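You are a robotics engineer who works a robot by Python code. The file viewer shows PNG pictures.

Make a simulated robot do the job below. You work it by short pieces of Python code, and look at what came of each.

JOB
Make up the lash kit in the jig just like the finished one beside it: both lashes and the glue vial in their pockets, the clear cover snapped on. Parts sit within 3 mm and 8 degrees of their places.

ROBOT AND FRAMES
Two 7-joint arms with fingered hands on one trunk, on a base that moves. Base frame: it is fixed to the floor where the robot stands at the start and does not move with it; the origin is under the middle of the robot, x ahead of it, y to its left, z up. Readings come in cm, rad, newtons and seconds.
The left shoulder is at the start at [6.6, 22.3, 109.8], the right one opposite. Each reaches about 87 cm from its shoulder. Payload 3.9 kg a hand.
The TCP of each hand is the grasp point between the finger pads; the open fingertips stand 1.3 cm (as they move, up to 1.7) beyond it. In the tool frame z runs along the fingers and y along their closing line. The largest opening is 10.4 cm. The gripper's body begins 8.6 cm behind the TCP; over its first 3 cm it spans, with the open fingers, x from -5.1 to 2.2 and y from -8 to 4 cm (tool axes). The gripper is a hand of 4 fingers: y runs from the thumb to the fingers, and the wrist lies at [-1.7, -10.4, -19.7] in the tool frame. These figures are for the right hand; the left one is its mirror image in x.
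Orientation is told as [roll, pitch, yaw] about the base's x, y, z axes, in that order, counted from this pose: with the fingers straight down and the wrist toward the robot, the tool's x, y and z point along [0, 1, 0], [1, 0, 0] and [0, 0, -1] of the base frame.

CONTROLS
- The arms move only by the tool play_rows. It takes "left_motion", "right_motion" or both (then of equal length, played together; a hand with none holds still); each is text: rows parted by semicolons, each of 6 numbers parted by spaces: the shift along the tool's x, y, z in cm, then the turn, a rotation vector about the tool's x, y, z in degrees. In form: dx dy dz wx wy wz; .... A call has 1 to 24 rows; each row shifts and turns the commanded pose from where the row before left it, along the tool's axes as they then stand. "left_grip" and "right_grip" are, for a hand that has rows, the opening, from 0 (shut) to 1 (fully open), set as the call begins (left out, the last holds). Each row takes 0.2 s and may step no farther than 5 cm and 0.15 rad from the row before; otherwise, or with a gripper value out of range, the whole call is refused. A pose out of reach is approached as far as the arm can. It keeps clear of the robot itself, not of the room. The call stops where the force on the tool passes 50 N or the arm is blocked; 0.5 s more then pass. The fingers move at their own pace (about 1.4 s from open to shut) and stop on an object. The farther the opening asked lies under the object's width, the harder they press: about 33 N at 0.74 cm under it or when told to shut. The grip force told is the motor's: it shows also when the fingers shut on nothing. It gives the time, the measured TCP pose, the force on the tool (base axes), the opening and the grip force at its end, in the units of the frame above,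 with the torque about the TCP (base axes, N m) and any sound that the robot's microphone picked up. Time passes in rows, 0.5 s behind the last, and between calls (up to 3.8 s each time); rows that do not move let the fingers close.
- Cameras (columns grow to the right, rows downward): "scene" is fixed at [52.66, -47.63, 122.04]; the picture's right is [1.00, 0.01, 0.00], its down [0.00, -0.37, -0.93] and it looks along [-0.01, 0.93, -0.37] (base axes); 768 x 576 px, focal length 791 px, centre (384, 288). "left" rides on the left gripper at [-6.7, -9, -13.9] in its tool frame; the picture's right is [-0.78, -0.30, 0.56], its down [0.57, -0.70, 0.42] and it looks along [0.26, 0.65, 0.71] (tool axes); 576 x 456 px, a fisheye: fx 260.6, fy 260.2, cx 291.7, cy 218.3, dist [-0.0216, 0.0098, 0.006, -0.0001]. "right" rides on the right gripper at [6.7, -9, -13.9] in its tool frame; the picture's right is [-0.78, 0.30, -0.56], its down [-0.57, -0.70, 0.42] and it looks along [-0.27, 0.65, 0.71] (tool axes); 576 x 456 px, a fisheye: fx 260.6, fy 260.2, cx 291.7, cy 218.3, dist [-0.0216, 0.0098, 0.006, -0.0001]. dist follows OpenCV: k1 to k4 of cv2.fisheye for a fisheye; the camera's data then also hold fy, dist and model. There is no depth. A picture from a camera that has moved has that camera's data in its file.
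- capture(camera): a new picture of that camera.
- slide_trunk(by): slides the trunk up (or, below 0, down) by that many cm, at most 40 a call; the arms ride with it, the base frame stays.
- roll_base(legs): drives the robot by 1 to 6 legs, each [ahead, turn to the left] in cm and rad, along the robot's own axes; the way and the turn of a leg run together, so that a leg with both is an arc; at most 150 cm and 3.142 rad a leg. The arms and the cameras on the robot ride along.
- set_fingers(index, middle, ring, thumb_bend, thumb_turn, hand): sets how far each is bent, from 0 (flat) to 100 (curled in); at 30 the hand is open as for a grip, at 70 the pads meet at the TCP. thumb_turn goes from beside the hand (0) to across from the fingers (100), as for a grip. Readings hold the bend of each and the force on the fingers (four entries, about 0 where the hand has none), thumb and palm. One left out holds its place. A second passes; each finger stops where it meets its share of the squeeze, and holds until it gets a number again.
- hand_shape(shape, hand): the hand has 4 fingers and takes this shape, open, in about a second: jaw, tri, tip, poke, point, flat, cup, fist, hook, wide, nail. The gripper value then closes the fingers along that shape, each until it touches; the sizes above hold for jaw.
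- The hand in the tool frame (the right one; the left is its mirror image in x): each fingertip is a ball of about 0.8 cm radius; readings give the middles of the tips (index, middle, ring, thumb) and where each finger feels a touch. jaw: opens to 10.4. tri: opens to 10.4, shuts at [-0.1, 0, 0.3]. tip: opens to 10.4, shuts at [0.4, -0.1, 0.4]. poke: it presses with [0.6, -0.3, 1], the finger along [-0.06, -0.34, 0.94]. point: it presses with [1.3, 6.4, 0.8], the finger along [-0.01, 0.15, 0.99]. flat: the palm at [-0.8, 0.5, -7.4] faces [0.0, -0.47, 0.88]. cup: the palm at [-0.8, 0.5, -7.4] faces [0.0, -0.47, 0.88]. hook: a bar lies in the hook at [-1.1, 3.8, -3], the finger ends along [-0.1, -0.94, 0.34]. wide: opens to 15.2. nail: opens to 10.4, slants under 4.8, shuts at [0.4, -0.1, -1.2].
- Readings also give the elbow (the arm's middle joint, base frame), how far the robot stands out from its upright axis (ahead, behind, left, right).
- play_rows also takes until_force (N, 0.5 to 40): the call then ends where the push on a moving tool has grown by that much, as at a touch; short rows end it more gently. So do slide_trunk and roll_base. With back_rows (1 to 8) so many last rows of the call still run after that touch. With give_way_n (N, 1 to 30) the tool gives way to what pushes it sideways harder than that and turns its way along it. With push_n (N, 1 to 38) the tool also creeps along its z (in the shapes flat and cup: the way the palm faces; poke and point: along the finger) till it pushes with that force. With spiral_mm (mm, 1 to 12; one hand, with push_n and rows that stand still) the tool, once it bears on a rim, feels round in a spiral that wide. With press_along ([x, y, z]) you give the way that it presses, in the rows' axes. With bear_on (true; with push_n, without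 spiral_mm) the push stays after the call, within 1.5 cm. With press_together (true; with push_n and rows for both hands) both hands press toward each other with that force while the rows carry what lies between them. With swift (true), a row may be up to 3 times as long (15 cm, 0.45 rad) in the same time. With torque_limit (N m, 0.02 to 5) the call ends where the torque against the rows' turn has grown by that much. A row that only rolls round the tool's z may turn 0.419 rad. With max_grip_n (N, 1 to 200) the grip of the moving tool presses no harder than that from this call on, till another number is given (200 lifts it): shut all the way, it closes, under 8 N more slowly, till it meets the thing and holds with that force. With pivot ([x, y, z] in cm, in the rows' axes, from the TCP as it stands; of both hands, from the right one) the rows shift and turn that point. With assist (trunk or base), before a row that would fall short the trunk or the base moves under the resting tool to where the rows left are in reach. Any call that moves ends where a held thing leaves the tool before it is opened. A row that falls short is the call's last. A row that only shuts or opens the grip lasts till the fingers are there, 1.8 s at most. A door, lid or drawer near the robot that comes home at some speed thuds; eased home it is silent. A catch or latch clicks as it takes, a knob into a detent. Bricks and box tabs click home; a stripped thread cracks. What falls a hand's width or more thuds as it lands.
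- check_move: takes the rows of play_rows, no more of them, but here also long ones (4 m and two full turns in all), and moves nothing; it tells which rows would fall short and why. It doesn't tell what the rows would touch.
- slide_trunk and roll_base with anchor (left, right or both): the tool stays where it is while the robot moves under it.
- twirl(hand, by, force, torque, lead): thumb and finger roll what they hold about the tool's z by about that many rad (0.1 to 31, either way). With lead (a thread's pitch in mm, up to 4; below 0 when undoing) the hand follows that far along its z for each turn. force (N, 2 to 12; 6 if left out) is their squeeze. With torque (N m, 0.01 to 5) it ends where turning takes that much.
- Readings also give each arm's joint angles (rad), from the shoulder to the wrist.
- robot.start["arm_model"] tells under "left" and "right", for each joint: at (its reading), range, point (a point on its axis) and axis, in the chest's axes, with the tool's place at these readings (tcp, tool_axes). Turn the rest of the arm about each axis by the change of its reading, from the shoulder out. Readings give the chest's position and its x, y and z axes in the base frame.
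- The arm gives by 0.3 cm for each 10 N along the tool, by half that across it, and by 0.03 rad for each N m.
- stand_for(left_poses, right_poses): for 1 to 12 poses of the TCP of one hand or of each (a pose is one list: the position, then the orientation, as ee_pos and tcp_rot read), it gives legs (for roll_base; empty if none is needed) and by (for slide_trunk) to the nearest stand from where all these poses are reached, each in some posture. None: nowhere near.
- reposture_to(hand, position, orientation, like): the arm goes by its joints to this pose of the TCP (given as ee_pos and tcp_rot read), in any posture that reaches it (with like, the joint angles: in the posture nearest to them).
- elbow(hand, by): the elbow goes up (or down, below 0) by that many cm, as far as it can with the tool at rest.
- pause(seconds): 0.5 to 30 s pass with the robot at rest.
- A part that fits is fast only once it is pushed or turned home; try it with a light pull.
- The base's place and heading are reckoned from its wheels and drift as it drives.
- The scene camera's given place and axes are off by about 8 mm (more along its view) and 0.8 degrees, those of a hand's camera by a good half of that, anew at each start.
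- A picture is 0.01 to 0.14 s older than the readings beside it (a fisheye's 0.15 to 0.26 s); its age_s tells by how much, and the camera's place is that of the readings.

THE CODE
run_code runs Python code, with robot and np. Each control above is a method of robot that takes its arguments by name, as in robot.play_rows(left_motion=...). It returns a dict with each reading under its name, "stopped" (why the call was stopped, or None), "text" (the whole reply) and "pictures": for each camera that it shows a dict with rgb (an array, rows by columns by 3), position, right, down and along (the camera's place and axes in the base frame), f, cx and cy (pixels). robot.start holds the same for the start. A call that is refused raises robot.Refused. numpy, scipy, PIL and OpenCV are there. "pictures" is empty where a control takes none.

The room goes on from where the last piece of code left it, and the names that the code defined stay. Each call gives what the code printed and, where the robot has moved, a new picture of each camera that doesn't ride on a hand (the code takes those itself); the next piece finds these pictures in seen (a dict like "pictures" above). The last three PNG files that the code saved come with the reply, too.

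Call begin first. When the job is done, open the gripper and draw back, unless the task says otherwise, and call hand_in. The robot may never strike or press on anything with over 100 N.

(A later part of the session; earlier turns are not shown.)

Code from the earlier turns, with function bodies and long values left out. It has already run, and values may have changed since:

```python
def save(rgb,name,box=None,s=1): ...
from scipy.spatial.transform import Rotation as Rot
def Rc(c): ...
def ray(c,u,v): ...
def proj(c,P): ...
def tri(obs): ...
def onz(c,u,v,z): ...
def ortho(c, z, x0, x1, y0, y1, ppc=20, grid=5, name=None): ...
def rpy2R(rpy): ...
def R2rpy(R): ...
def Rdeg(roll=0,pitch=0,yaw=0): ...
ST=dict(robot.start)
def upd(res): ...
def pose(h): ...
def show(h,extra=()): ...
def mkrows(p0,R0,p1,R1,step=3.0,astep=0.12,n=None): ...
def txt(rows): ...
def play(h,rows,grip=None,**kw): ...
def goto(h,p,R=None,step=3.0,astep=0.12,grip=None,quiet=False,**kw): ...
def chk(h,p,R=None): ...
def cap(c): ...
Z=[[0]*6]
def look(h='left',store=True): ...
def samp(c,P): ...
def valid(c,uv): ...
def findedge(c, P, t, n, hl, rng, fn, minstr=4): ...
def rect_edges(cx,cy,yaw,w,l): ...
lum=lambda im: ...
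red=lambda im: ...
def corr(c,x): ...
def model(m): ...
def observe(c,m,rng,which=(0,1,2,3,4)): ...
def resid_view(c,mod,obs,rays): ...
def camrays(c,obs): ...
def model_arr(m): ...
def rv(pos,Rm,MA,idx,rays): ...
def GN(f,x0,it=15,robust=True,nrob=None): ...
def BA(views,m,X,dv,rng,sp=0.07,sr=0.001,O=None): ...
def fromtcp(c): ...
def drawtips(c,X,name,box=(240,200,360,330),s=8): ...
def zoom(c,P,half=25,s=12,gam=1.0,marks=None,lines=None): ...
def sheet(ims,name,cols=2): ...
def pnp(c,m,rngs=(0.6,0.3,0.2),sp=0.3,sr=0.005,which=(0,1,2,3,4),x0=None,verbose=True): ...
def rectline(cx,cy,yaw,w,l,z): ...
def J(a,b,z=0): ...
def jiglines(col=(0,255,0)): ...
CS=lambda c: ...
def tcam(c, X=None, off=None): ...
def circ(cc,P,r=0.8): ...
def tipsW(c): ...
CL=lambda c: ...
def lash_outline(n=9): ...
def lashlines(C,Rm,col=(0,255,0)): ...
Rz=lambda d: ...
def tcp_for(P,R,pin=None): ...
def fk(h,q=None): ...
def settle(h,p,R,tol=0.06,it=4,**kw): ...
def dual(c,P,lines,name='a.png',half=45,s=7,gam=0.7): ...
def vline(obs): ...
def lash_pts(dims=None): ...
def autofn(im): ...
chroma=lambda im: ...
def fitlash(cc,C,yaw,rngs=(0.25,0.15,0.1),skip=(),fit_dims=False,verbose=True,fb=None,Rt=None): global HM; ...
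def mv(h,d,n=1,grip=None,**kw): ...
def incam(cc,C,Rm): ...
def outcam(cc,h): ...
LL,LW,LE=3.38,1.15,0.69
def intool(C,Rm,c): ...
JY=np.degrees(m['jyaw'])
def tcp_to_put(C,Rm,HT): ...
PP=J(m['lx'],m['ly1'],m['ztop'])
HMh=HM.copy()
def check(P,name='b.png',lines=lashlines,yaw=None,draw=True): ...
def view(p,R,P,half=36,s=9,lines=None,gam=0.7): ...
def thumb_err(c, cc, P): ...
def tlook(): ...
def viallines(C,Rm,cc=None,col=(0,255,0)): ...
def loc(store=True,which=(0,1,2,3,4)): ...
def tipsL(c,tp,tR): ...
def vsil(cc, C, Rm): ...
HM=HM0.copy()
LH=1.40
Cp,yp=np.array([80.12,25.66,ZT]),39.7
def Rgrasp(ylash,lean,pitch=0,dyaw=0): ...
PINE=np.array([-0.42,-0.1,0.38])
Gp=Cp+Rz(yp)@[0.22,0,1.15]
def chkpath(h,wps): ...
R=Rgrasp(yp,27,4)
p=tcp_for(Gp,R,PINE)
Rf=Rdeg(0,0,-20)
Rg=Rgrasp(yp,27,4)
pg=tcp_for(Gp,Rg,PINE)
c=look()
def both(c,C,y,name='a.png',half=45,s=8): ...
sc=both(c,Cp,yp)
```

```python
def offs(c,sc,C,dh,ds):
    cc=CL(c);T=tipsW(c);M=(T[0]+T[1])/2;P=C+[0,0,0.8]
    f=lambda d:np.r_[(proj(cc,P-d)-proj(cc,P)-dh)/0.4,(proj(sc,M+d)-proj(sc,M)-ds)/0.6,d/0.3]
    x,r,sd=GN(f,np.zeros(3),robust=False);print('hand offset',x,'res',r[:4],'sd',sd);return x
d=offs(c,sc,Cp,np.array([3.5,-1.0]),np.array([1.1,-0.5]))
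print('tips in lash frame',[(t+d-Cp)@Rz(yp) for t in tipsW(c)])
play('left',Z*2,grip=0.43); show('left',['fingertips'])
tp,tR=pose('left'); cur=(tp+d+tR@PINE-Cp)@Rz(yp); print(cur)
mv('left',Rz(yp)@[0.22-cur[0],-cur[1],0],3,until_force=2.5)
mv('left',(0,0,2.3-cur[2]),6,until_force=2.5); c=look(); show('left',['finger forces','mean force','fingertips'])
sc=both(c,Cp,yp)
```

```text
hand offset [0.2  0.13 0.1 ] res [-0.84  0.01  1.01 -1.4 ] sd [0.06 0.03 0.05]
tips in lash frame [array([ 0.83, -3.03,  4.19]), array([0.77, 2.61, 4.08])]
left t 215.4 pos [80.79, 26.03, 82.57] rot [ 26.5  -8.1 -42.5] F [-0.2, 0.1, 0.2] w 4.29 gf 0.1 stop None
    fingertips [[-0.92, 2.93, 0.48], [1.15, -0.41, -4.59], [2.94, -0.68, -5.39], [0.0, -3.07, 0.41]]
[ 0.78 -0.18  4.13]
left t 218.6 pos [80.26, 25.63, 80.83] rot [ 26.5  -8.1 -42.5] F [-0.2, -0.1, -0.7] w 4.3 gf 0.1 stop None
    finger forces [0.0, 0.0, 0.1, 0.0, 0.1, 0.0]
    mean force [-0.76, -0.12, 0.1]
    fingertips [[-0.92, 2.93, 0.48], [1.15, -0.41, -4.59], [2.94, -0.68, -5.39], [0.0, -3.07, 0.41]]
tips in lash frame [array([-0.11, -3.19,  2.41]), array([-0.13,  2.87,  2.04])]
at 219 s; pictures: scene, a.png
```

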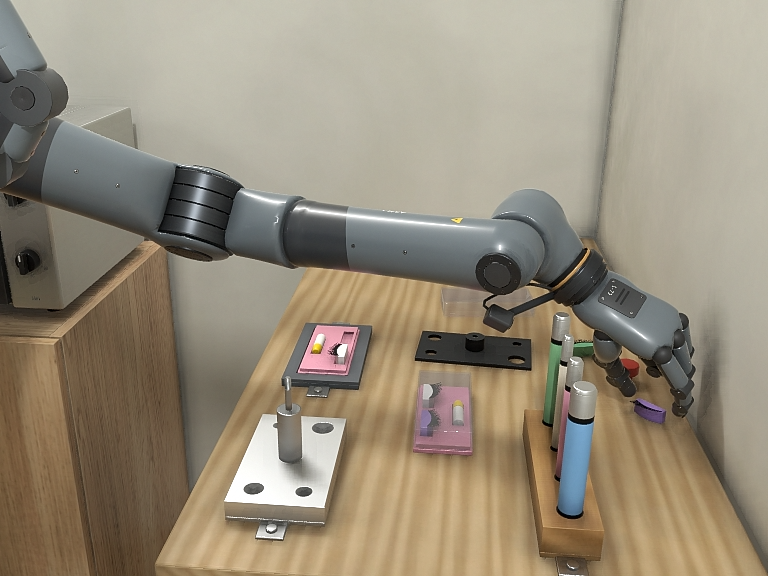

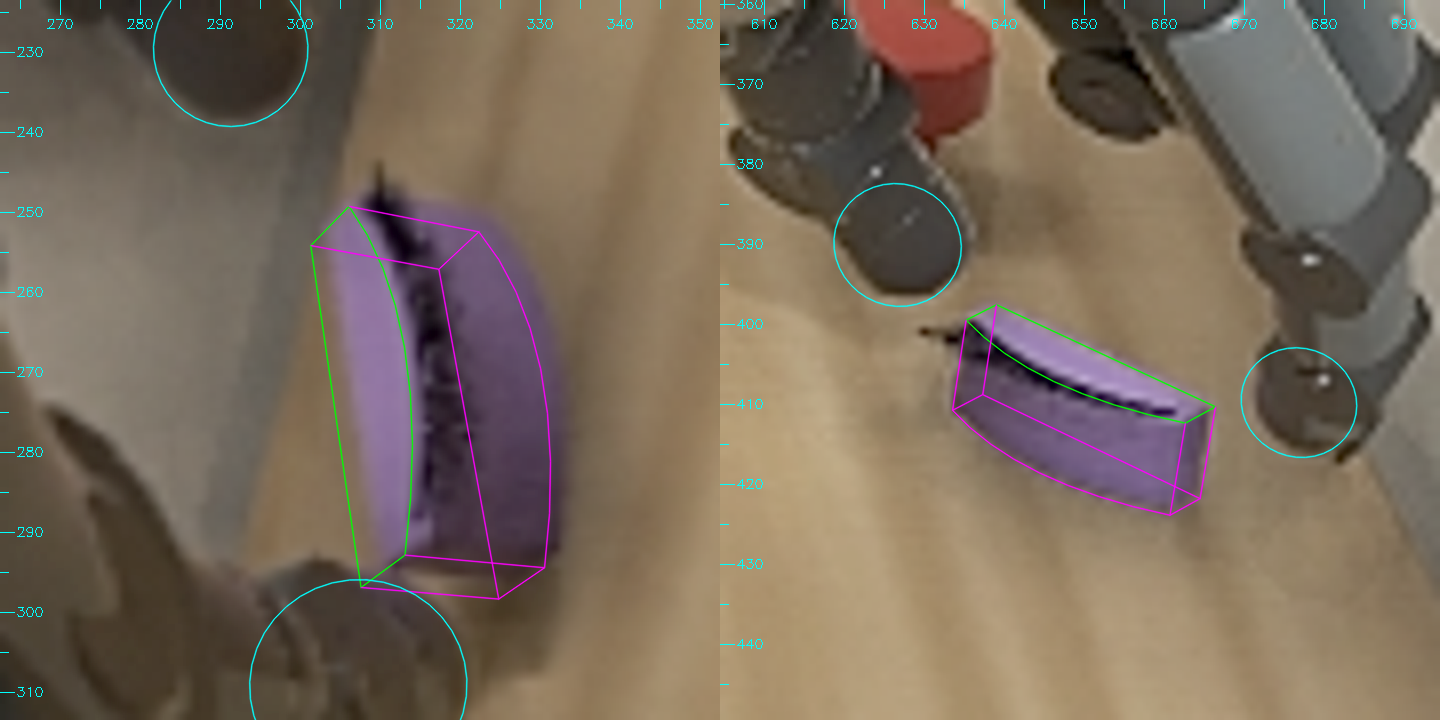

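```python
d=offs(c,sc,Cp,np.array([2.5,-1.7]),np.array([1.2,-1.3]))
tp,tR=pose('left'); cur=(tp+d+tR@PINE-Cp)@Rz(yp); print(cur)
mv('left',Rz(yp)@[0.24-cur[0],0.05-cur[1],-0.5],4,until_force=2.5)
res=mv('left',(0,0,-1.0),14,until_force=2.2); c=look(); show('left',['finger forces','mean force','fingertips','touch'])
sc=both(c,Cp,yp)
```

```text
hand offset [0.16 0.16 0.07] res [-0.01  0.06 -0.13  0.03] sd [0.06 0.03 0.05]
[ 0.1  -0.09  2.36]
left t 222.9 pos [80.21, 25.74, 79.86] rot [ 26.5  -8.1 -42.5] F [-0.7, -0.8, 1.2] w 4.35 gf 0.0 stop None
    finger forces [0.0, 0.1, 0.0, 0.0, 0.8, 0.0]
    mean force [0.3, 0.28, 0.56]
    fingertips [[-0.92, 2.93, 0.48], [1.15, -0.41, -4.59], [2.94, -0.68, -5.39], [0.0, -3.07, 0.41]]
    touch [None, None, None, [-0.37, -3.51, 1.28]]
tips in lash frame [array([-0.07, -3.07,  1.44]), array([-0.1 ,  2.99,  1.07])]
at 223 s; pictures: scene, a.png
```

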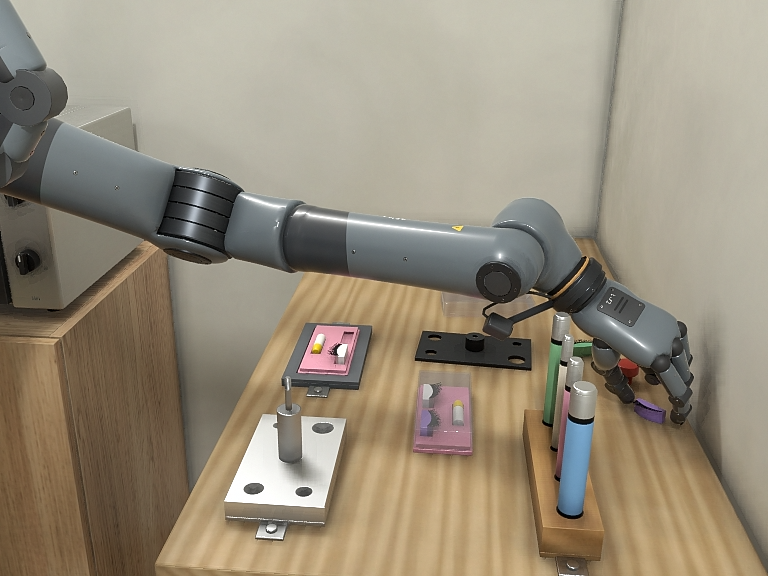

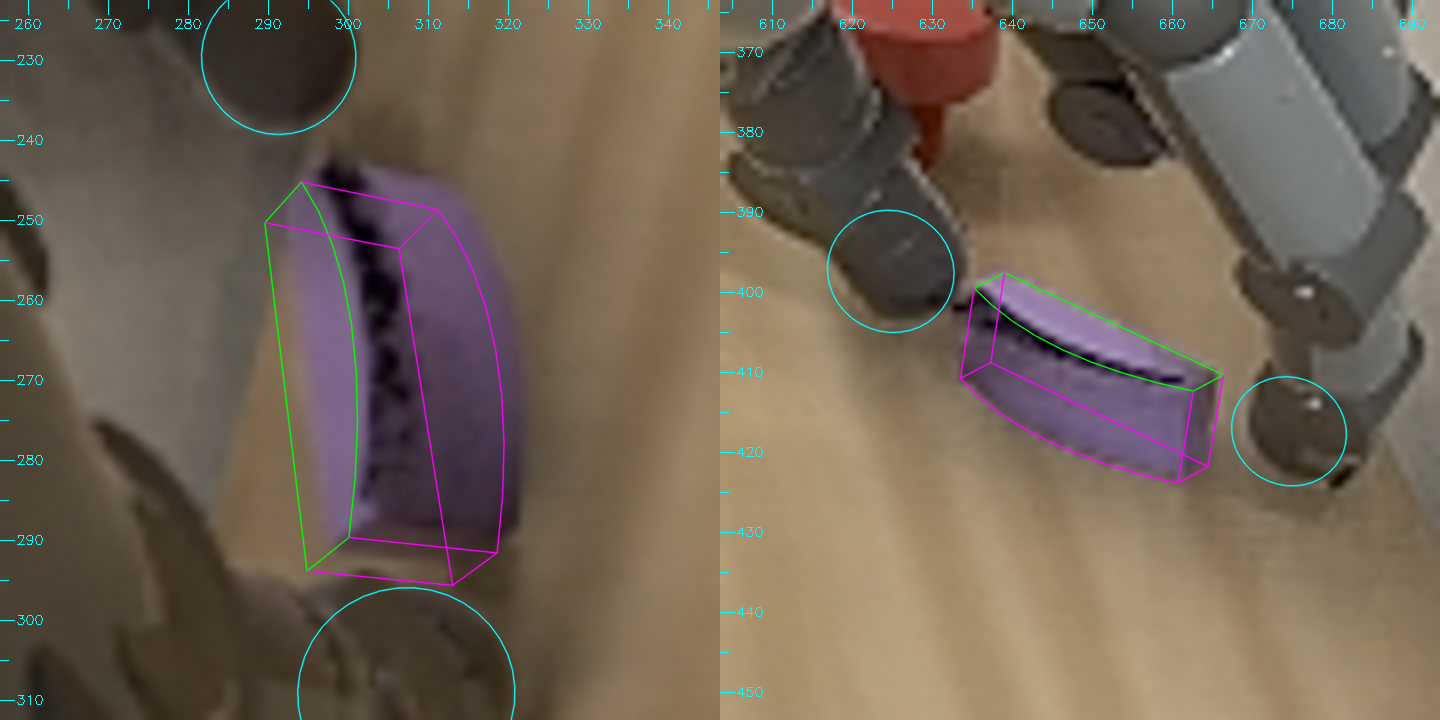

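```python
tp,tR=pose('left'); print('touch world',tp+tR@np.array([-0.37,-3.51,1.28]))
d=offs(c,sc,Cp,np.array([2.5,-3.2]),np.array([0.9,-1.2]))
cur=(tp+d+tR@PINE-Cp)@Rz(yp); print(cur)
u=Rz(yp)@[0,-1,0]; Q=Rot.from_rotvec(np.radians(-3)*np.cross([0,0,1],-u)).as_matrix()
thw=tp+tR@np.array([0,-3.07,0.35]); R2_=Q@tR; p2=thw+Q@(tp-thw)+Rz(yp)@[0.24-cur[0],0.0-cur[1],0.04]
rows=mkrows(tp,tR,p2,R2_,n=5); play('left',rows,until_force=2.5)
c=look(); show('left',['finger forces','mean force','fingertips','touch'])
sc=both(c,Cp,yp)
```

```text
touch world [77.95 28.14 78.07]
hand offset [0.17 0.26 0.03] res [-0.2   0.11  0.06 -0.38] sd [0.06 0.03 0.04]
[0.21 0.09 1.35]
left t 224.7 pos [80.27, 25.88, 79.65] rot [ 26.9  -5.4 -42.6] F [-0.4, 0.6, -0.2] w 4.35 gf 0.2 stop None
    finger forces [0.0, 0.0, 0.1, 0.0, 0.0, 0.1]
    mean force [-0.26, 0.06, 0.18]
    fingertips [[-0.92, 2.93, 0.48], [1.15, -0.41, -4.59], [2.94, -0.68, -5.39], [0.0, -3.07, 0.41]]
    touch [None, None, None, [-0.37, -3.51, 1.28]]
tips in lash frame [array([ 0.06, -2.98,  1.09]), array([0.03, 3.09, 0.99])]
at 225 s; pictures: scene, a.png
```

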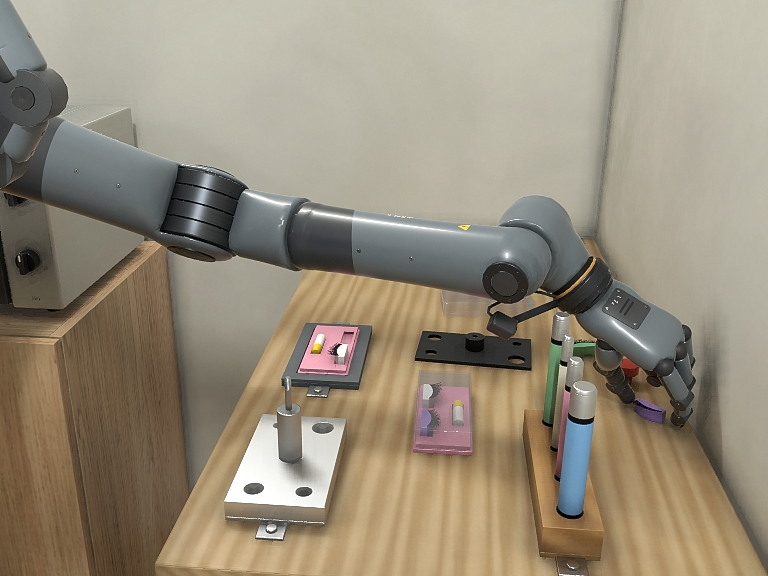

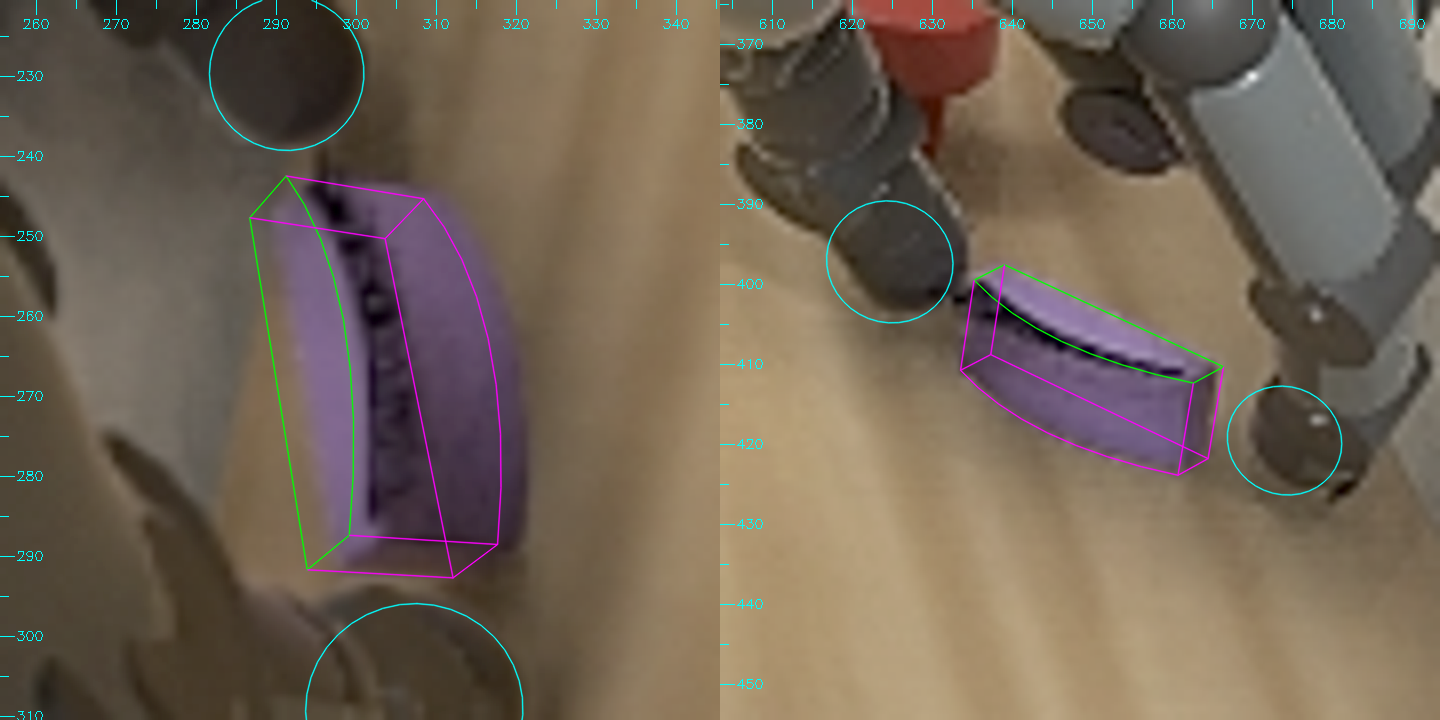

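```python
d=offs(c,sc,Cp,np.array([3.2,0.0]),np.array([1.5,-0.8]))
tp,tR=pose('left'); print((tp+d+tR@PINE-Cp)@Rz(yp),[(t+d-Cp)@Rz(yp) for t in tipsW(c)])
cpre,dpre=c,d
res=play('left',Z*3,grip=0.0,max_grip_n=4); res=play('left',Z*3); c0=look(); show('left',['fingertips','finger forces','touch','mean force'])
sc=both(c0,Cp,yp)
```

```text
hand offset [0.18 0.05 0.13] res [-0.37  0.06  0.31 -0.7 ] sd [0.06 0.03 0.05]
[0.21 0.02 1.24] [array([ 0.23, -3.05,  1.21]), array([0.2 , 3.02, 1.12])]
left t 227.5 pos [80.27, 25.88, 79.65] rot [ 26.9  -5.4 -42.6] F [-0.5, -0.4, 0.7] w 3.09 gf 4.0 stop None
    fingertips [[-0.87, 2.11, 0.41], [1.11, -0.28, -5.45], [3.02, -0.64, -6.15], [-0.07, -2.52, 0.26]]
    finger forces [3.6, 0.0, 0.1, 0.0, 3.8, 0.0]
    touch [[-0.81, 1.66, 0.44], None, None, [-0.15, -1.82, 0.41]]
    mean force [0.1, -0.04, -0.24]
tips in lash frame [array([-0.04, -2.16,  1.09]), array([-0.02,  2.54,  1.15])]
at 228 s; pictures: scene, a.png
```

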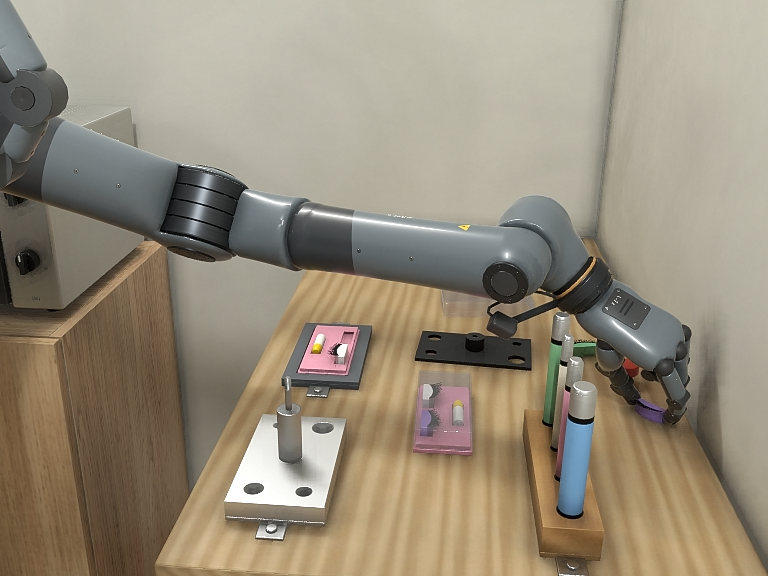

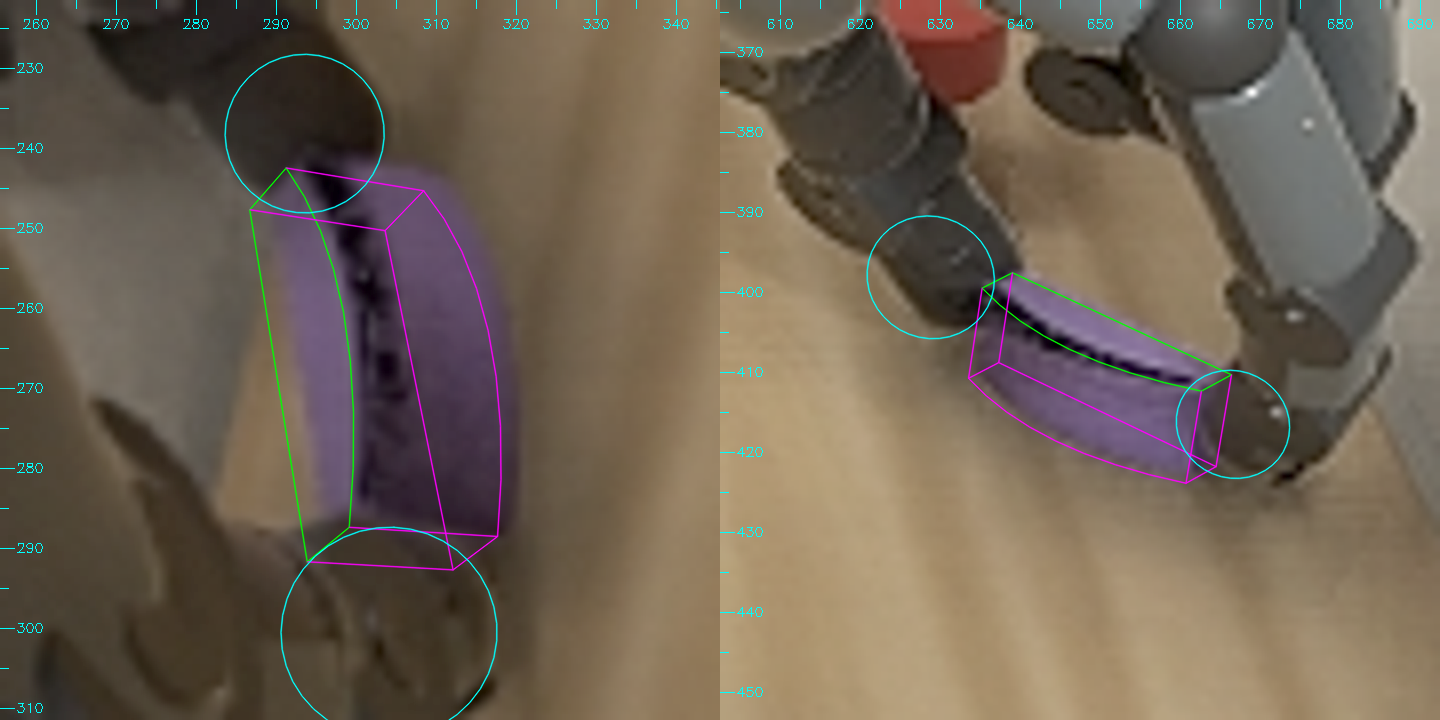

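```python
mv('left',(-0.3,0,1.5),4); show('left',['finger forces']); c1=look()
mv('left',(-3,1.5,5),5); show('left',['finger forces','elbow'])
mv('left',(-6,6,3),5); show('left',['finger forces','elbow','joint angles'])
# first guess of the in-hand pose: table pose, plus small shift seen at closing
C0=Cp-dpre+Rz(yp)@[0.03,-0.1,0.03]
HELD=incam(CL(c0),C0,Rz(yp)); HT=intool(C0,Rz(yp),c0); print(HT[0])
p,R=tcp_to_put(PP+[0,0,1],Rz(JY),HT); print(p,np.degrees(R2rpy(R)))
print(chkpath('left',[((60,38,88),R),(p+[0,0,5],R),(p,R)]))
C1,R1=outcam(CL(c1),HELD); c2=look(); C2,R2_=outcam(CL(c2),HELD)
sheet([zoom(CL(c1),C1+[0,0,0.7],40,8,0.7,lines=lashlines(C1,R1)),zoom(CL(c2),C2+[0,0,0.7],40,8,0.7,lines=lashlines(C2,R2_))],'a.png')
```

```text
left t 228.7 pos [79.86, 25.8, 81.1] rot [ 27.   -5.3 -42.6] F [0.0, 0.0, 0.9] w 3.09 gf 4.6 stop None
    finger forces [3.6, 0.0, 0.0, 0.0, 3.7, 0.1]
left t 230.5 pos [76.95, 27.32, 86.35] rot [ 26.7  -5.  -42.5] F [-0.1, -0.1, 0.2] w 3.09 gf 3.9 stop None
    finger forces [3.7, 0.0, 0.0, 0.1, 3.7, 0.1]
    elbow [29.36, 38.2, 98.56]
left t 232.0 pos [70.99, 33.44, 89.3] rot [ 26.7  -5.2 -42.7] F [-0.5, 0.5, 0.9] w 3.09 gf 4.1 stop None
    finger forces [3.6, 0.0, 0.1, 0.0, 3.6, 0.0]
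    elbow [23.63, 44.16, 98.89]
    joint angles [0.627, 1.004, -0.45, 1.641, 0.941, -0.962, -0.344]
[-1.15 -0.12  1.37]
[47.14 41.13 82.14] [ 26.93  -5.44 -85.96]
every row is in reach
at 232 s; pictures: scene, a.png
```

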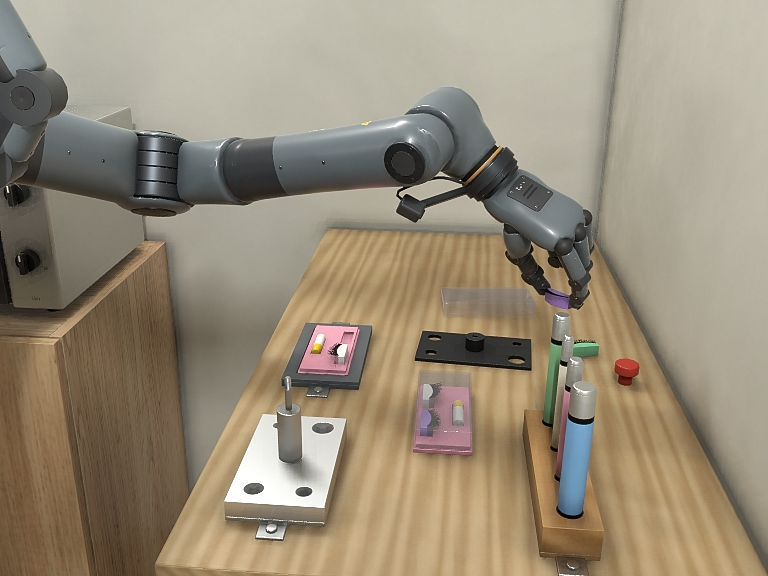

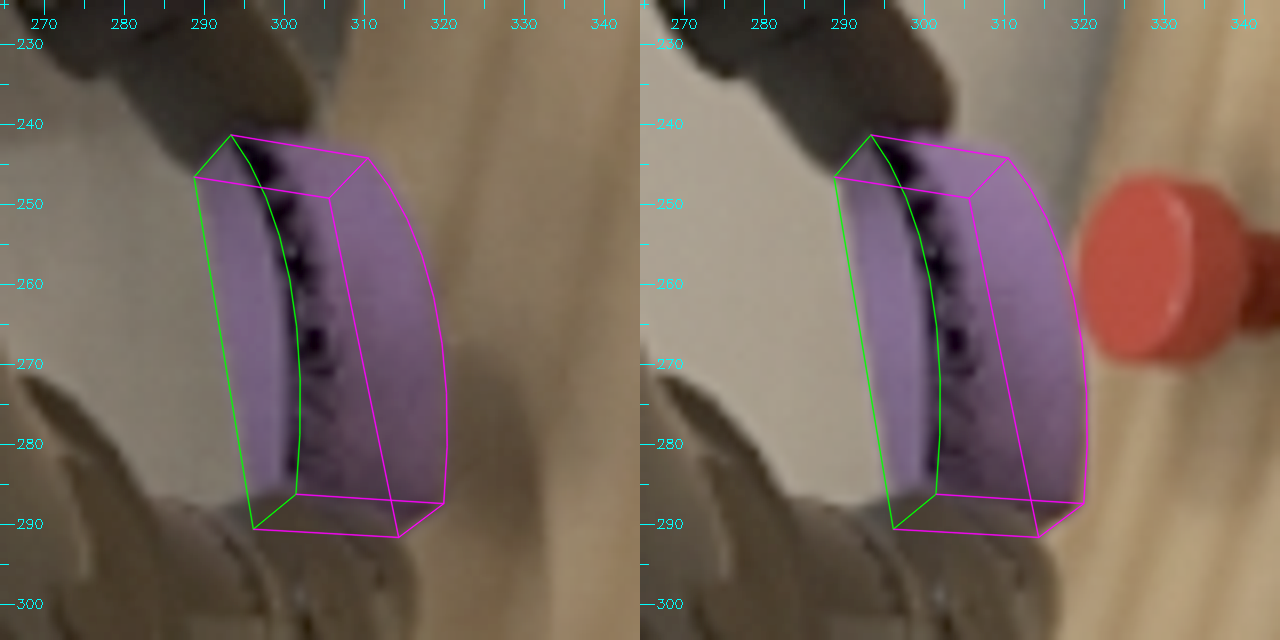

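```python
goto('left',(60,39,88),R,step=2,astep=0.08); show('left',['finger forces','elbow','joint angles'])
if ST['left_elbow'][2]<106: upd(robot.elbow(hand='left',by=108-ST['left_elbow'][2])); show('left',['elbow','joint angles'])
goto('left',(53,41,87),R,step=2); show('left',['finger forces','elbow','joint angles'])
print(chkpath('left',[(p+[0,0,4],R),(p+[0,0,-1],R)]))
```

```text
left t 235.0 pos [59.8, 39.16, 87.83] rot [ 27.2  -5.3 -85.9] F [-0.9, -0.4, 0.1] w 3.09 gf 4.0 stop None
left t 235.0 pos [59.8, 39.16, 87.83] rot [ 27.2  -5.3 -85.9] F [-0.9, -0.4, 0.1] w 3.09 gf 4.0 stop None
    finger forces [3.6, 0.1, 0.0, 0.1, 3.7, 0.0]
    elbow [16.62, 48.71, 100.83]
    joint angles [0.333, 1.197, -0.08, 1.604, 1.866, -1.232, -1.506]
left t 236.2 pos [59.97, 39.08, 87.98] rot [ 26.9  -5.3 -85.8] F [0.0, 0.0, 1.1] w 3.09 gf 3.8 stop None
    elbow [16.95, 50.04, 108.42]
    joint angles [0.52, 1.477, -0.475, 1.587, 2.206, -1.025, -1.621]
left t 237.3 pos [52.97, 40.84, 86.95] rot [ 27.   -5.3 -85.9] F [0.9, 0.1, 0.1] w 3.09 gf 3.6 stop None
left t 237.3 pos [52.97, 40.84, 86.95] rot [ 27.   -5.3 -85.9] F [0.9, 0.1, 0.1] w 3.09 gf 3.6 stop None
    finger forces [3.6, 0.0, 0.1, 0.0, 3.6, 0.0]
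    elbow [10.77, 50.65, 114.04]
    joint angles [0.162, 1.731, -0.305, 1.747, 2.492, -0.901, -1.81]
every row is in reach
at 237 s; pictures: scene
```

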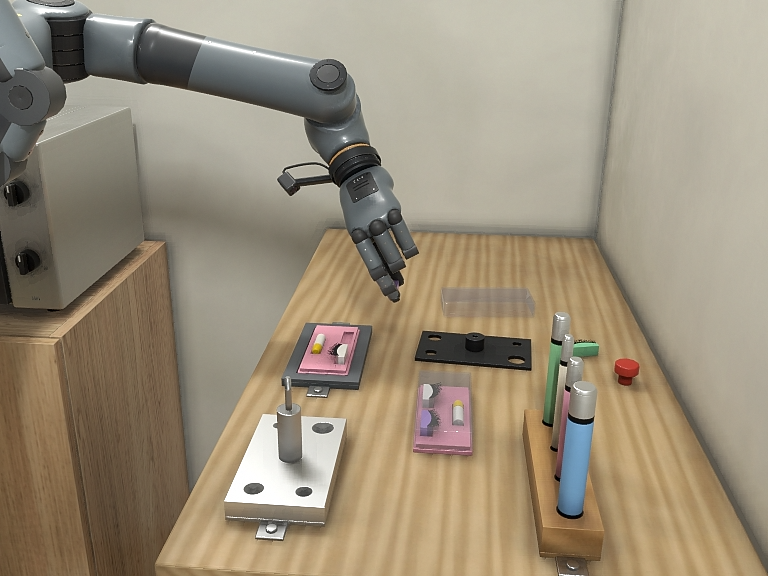

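```python
def fit6(cc,C,Rm,fn,sp=(0.15,0.15,0.15),sr=(4,2,3),feats=None):
    global HM
    H0=HM;HM=np.zeros_like(H0);x=np.zeros(6)
    pose_=lambda x:(C+Rm@x[:3],Rm@Rot.from_rotvec(np.radians(x[3:])).as_matrix())
    for rng in (0.3,0.2,0.15):
        C_,R_=pose_(x);ob=[]
        for p_,t,n,hl in feats:
            P=C_+R_@p_;r_=findedge(cc,P,R_@t,R_@n,hl,rng,fn,2.5)
            if r_: ob.append((np.array(p_),np.array(t),ray(cc,*proj(cc,P+R_@n*r_[0]))[1]))
        def f(x):
            C_,R_=pose_(x);r=[]
            for p_,t,dd in ob:
                N=np.cross(C_+R_@p_-cc['position'],R_@t);r.append(N@dd/np.linalg.norm(N)*260/0.3)
            return np.r_[r,x[:3]/sp,x[3:]/sr]
        x,r,sd=GN(f,x,nrob=len(ob))
    HM=H0;print('fit6',x,'n',len(ob),'/',len(feats),'res px',r[:len(ob)]*0.3); return pose_(x)
def lash_feats():
    F=[]
    for y in np.linspace(-1.3,1.2,6): F.append((np.array([LW/2,y,LH]),np.array([0,1.,0]),np.array([1.,0,0]),0.2))
    for y in np.linspace(-1.45,1.3,8):
        sl=2*(LW-LE)*y/(LL/2)**2;t=np.array([sl,1,0])/np.hypot(sl,1)
        F.append((np.array([-LW/2+(LW-LE)*(y/(LL/2))**2,y,0]),t,np.array([0,0,-1.]),0.12))
    F.append((np.array([LW/2-LE,-LL/2,0.3]),np.array([0,0,1.]),np.array([0,-1.,0]),0.15))
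    return F
purp=lambda im:-600*im[...,2]/(im.sum(-1)+1)
c2=look(); cc=CL(c2); C2,R2_=outcam(cc,HELD)
C3,R3=fit6(cc,C2,R2_,purp,feats=lash_feats())
sheet([zoom(cc,C2+[0,0,0.7],36,9,0.7,lines=lashlines(C3,R3)),zoom(cc,C2+[0,0,0.7],36,9,0.7)],'a.png')
print('touch pts in lash frame',[(c2['tp']+c2['tR']@np.array(q)-C3)@R3 for q in (ST['left_touch'][0],ST['left_touch'][3])],[(t-C3)@R3 for t in tipsW(c2)])
```

```text
fit6 [ 0.11  0.01 -0.04  1.48  0.55 -0.65] n 12 / 15 res px [-1.27 -1.15 -0.01  0.15  0.09  0.02 -0.05  0.12  0.17  0.1  -0.71  0.1 ]
touch pts in lash frame [array([-0.11, -1.63,  1.26]), array([0.02, 1.9 , 1.29])] [array([ 0.  , -2.11,  1.29]), array([-0.04,  2.59,  1.22])]
at 238 s; pictures: scene, a.png
```

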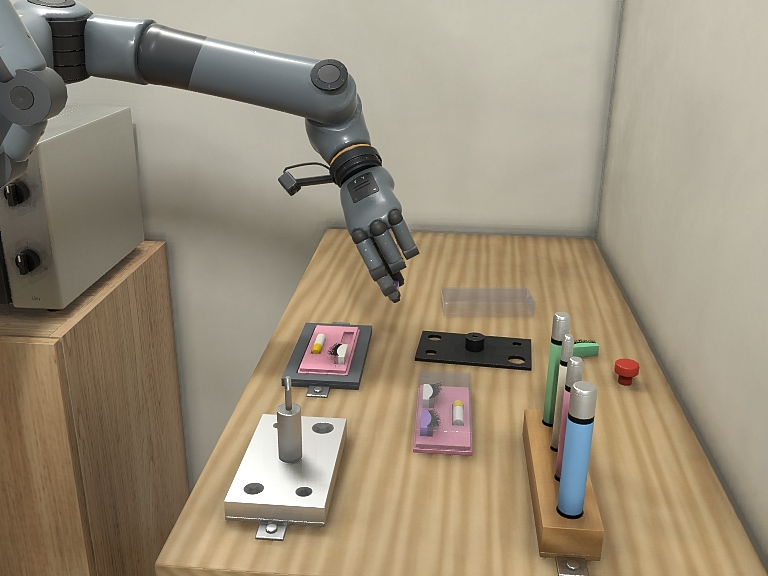

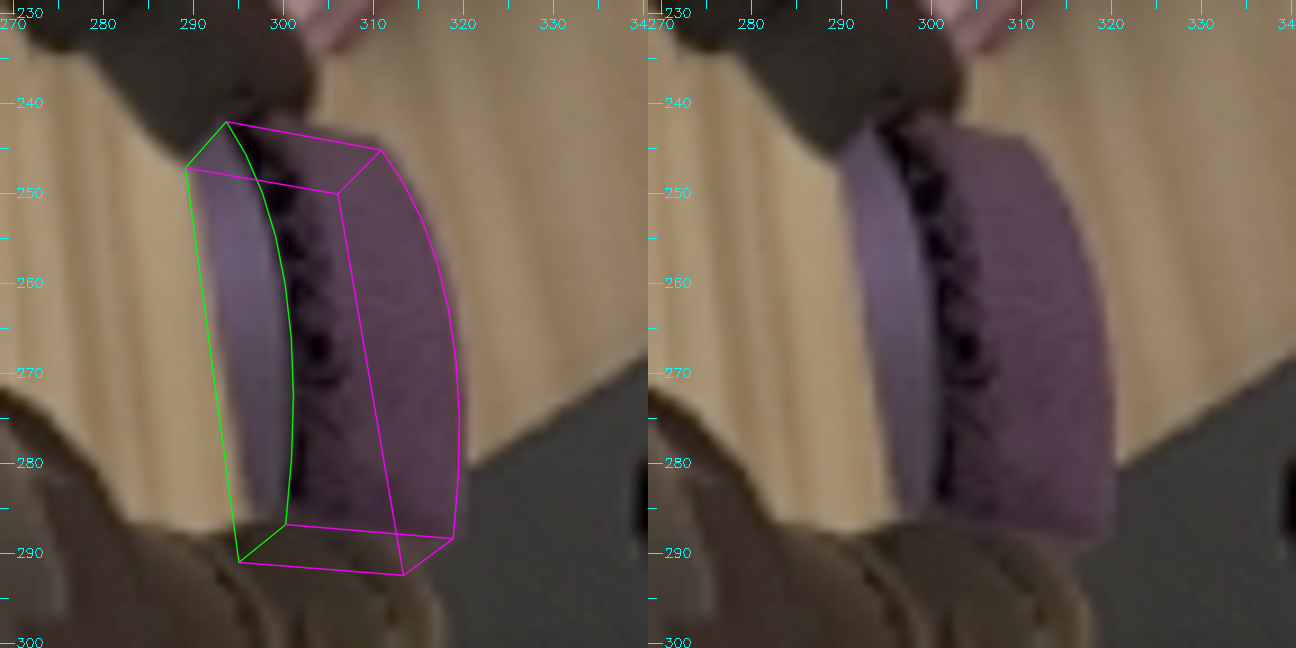

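```python
C3,R3=fit6(cc,C2,R2_,lambda im:im[...,1],feats=lash_feats()[:12]+lash_feats()[-1:],sp=(0.08,0.1,0.1))
print([(t-C3)@R3 for t in tipsW(c2)])
im0=zoom(cc,C2+[0,0,0.7],36,9,0.7,lines=lashlines(C3,R3))
HELD=incam(cc,C3,R3); HT=intool(C3,R3,c2)
p,R=tcp_to_put(PP+[0,0,4],Rz(JY),HT); goto('left',p,R,step=1.5); show('left',['elbow','joint angles'])
p,R=tcp_to_put(PP+[0,0,1.6],Rz(JY),HT); goto('left',p,R,step=0.6,until_force=3)
HM=HMh.copy(); c,cc,e,ea=check(PP)
sc=CS(cap('scene')); C1,R1=outcam(cc,HELD)
sheet([im0,zoom(sc,C1+[0,0,0.5],20,16,0.7,lines=lashlines(C1,R1)+jiglines((0,255,255))[:3]),zoom(sc,C1+[0,0,0.5],20,16,0.7)],'a.png')
save(c['rgb'],'c.png',s=2)
```

```text
fit6 [ 0.04 -0.06 -0.08 -0.4   1.04 -0.35] n 13 / 13 res px [-0.15 -0.22 -0.23 -0.08 -0.   -0.24  0.08  0.1   0.22  0.12  0.12  0.37  0.13]
[array([ 0.04, -2.08,  1.26]), array([0.03, 2.62, 1.34])]
left t 239.3 pos [46.94, 41.16, 85.01] rot [ 28.   -5.3 -86. ] F [-0.5, -0.4, -0.5] w 3.1 gf 3.8 stop None
left t 239.3 pos [46.94, 41.16, 85.01] rot [ 28.   -5.3 -86. ] F [-0.5, -0.4, -0.5] w 3.1 gf 3.8 stop None
    elbow [4.58, 51.27, 111.84]
    joint angles [-0.614, 1.625, 0.438, 1.895, 2.412, -0.894, -1.829]
left t 240.7 pos [46.98, 41.01, 82.85] rot [ 28.   -5.5 -85.6] F [-0.1, -0.7, 0.9] w 3.1 gf 4.0 stop None
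part - pocket (jig axes) [-0.07 -0.02  1.71] ang [-0.3  -0.13  0.06] | tcp [46.99 41.   82.85] pnp [-0.02  0.13 -0.16] ff [3.3, 0.0, 0.1, 0.0, 3.4, 0.1] mF [-0.12, 0.02, 0.02]
at 241 s; pictures: scene, b.png, a.png, c.png
```

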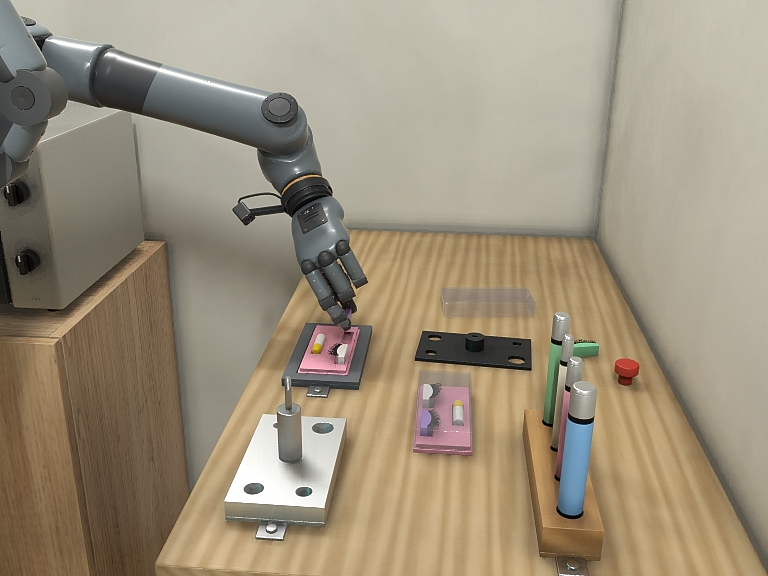

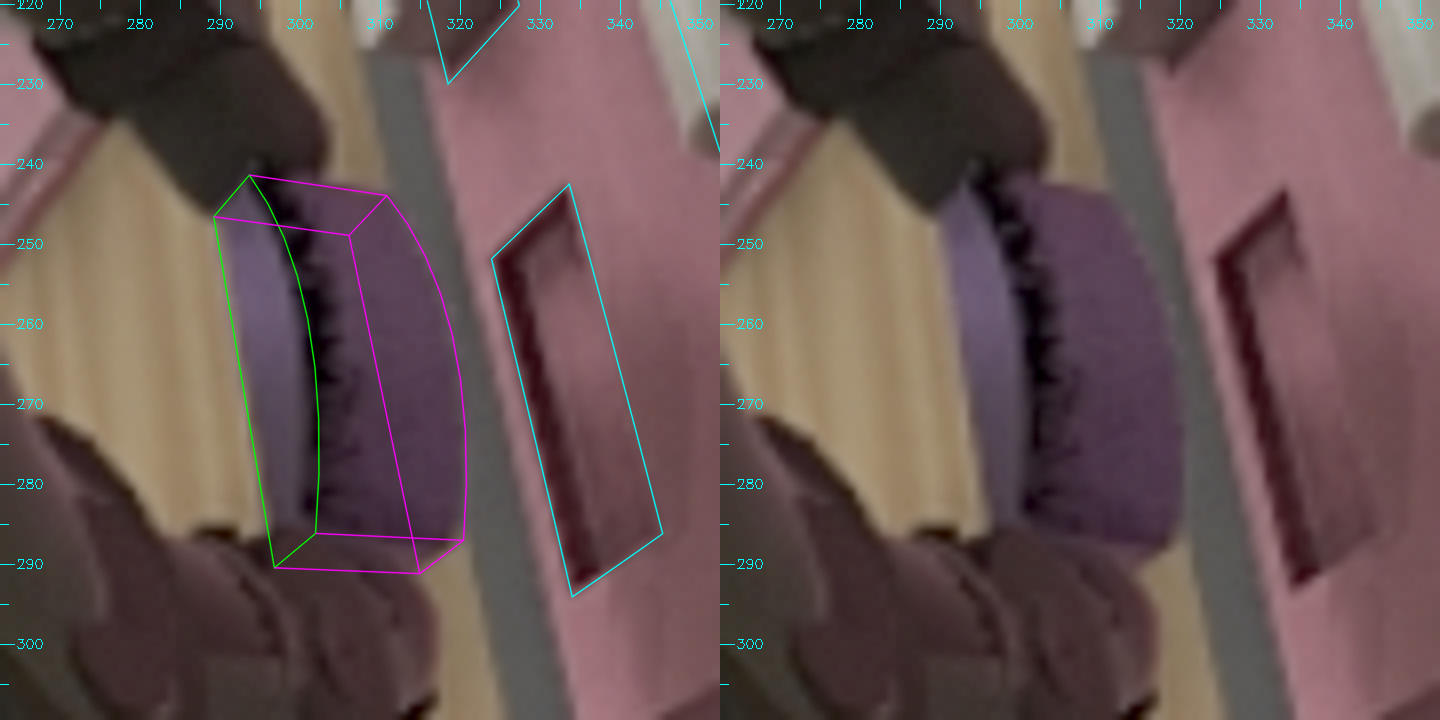

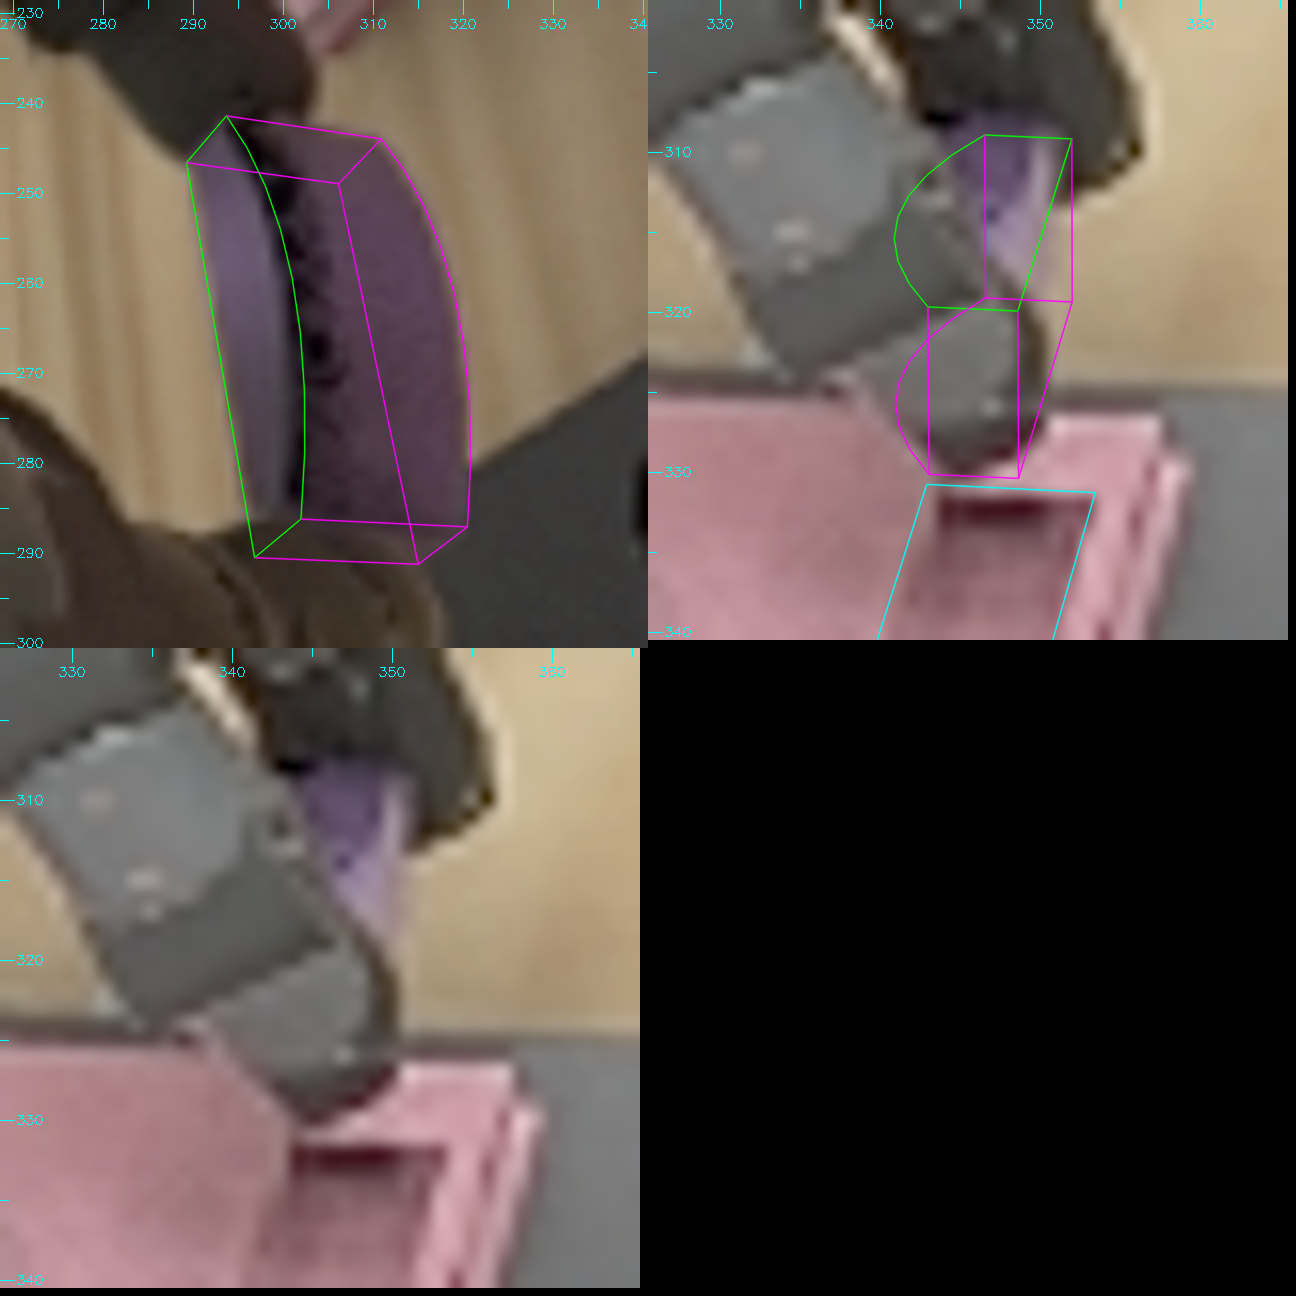

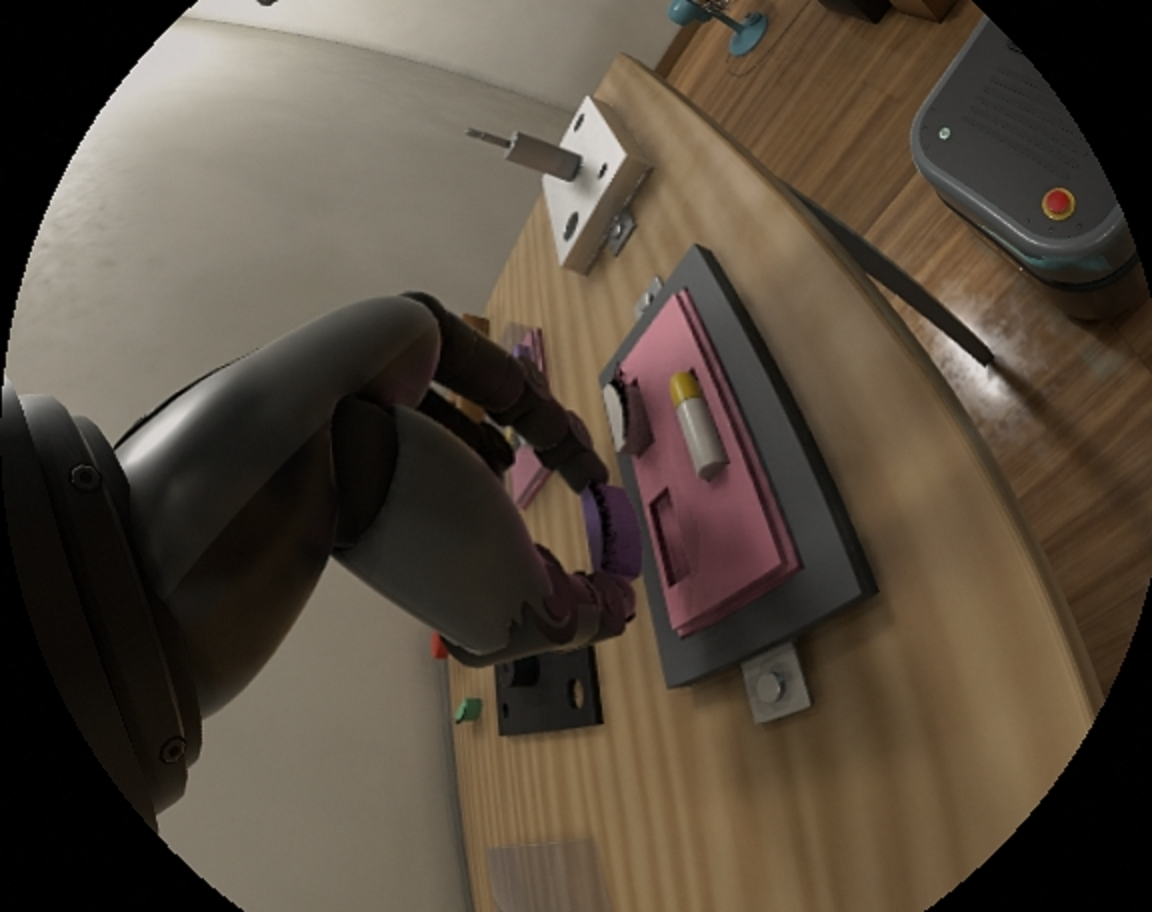

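```python
HELD=(HELD[0]*(1-0.22/np.linalg.norm(HELD[0])),HELD[1])
c,cc,e,ea=check(PP,draw=False)
mv('left',Rz(JY)@[-e[0],-e[1],0.7-e[2]],4,until_force=2.5); c,cc,e,ea=check(PP,draw=False)
mv('left',Rz(JY)@[-e[0]*0.8,-e[1]*0.8,0.3-e[2]],3,until_force=2.5); c,cc,e,ea=check(PP)
def scn(name='a.png',lines=lashlines):
    sc=CS(cap('scene')); C1,R1=outcam(cc,HELD)
    sheet([zoom(sc,C1+[0,-1,0.5],24,14,0.7,lines=lines(C1,R1)+jiglines((0,255,255))[:3]),zoom(sc,C1+[0,-1,0.5],24,14,0.7)],name)
scn()
```

```text
part - pocket (jig axes) [-0.23  0.08  1.83] ang [-0.3  -0.14  0.05] | tcp [46.99 41.   82.85] pnp [-0.02  0.13 -0.16] ff [3.3, 0.1, 0.0, 0.1, 3.4, 0.0] mF [-0.13, 0.13, -0.08]
part - pocket (jig axes) [0.1  0.07 0.73] ang [-0.32 -0.11  0.07] | tcp [47.24 41.11 81.89] pnp [0.04 0.1  0.04] ff [3.3, 0.0, 0.0, 0.1, 3.3, 0.0] mF [0.45, 0.02, -0.11]
part - pocket (jig axes) [-0.06  0.07  0.32] ang [-0.31 -0.08  0.06] | tcp [47.14 41.11 81.43] pnp [ 0.01  0.06 -0.02] ff [3.2, 0.0, 0.0, 0.0, 3.3, 0.0] mF [0.2, -0.01, 0.03]
at 245 s; pictures: scene, b.png, a.png
```

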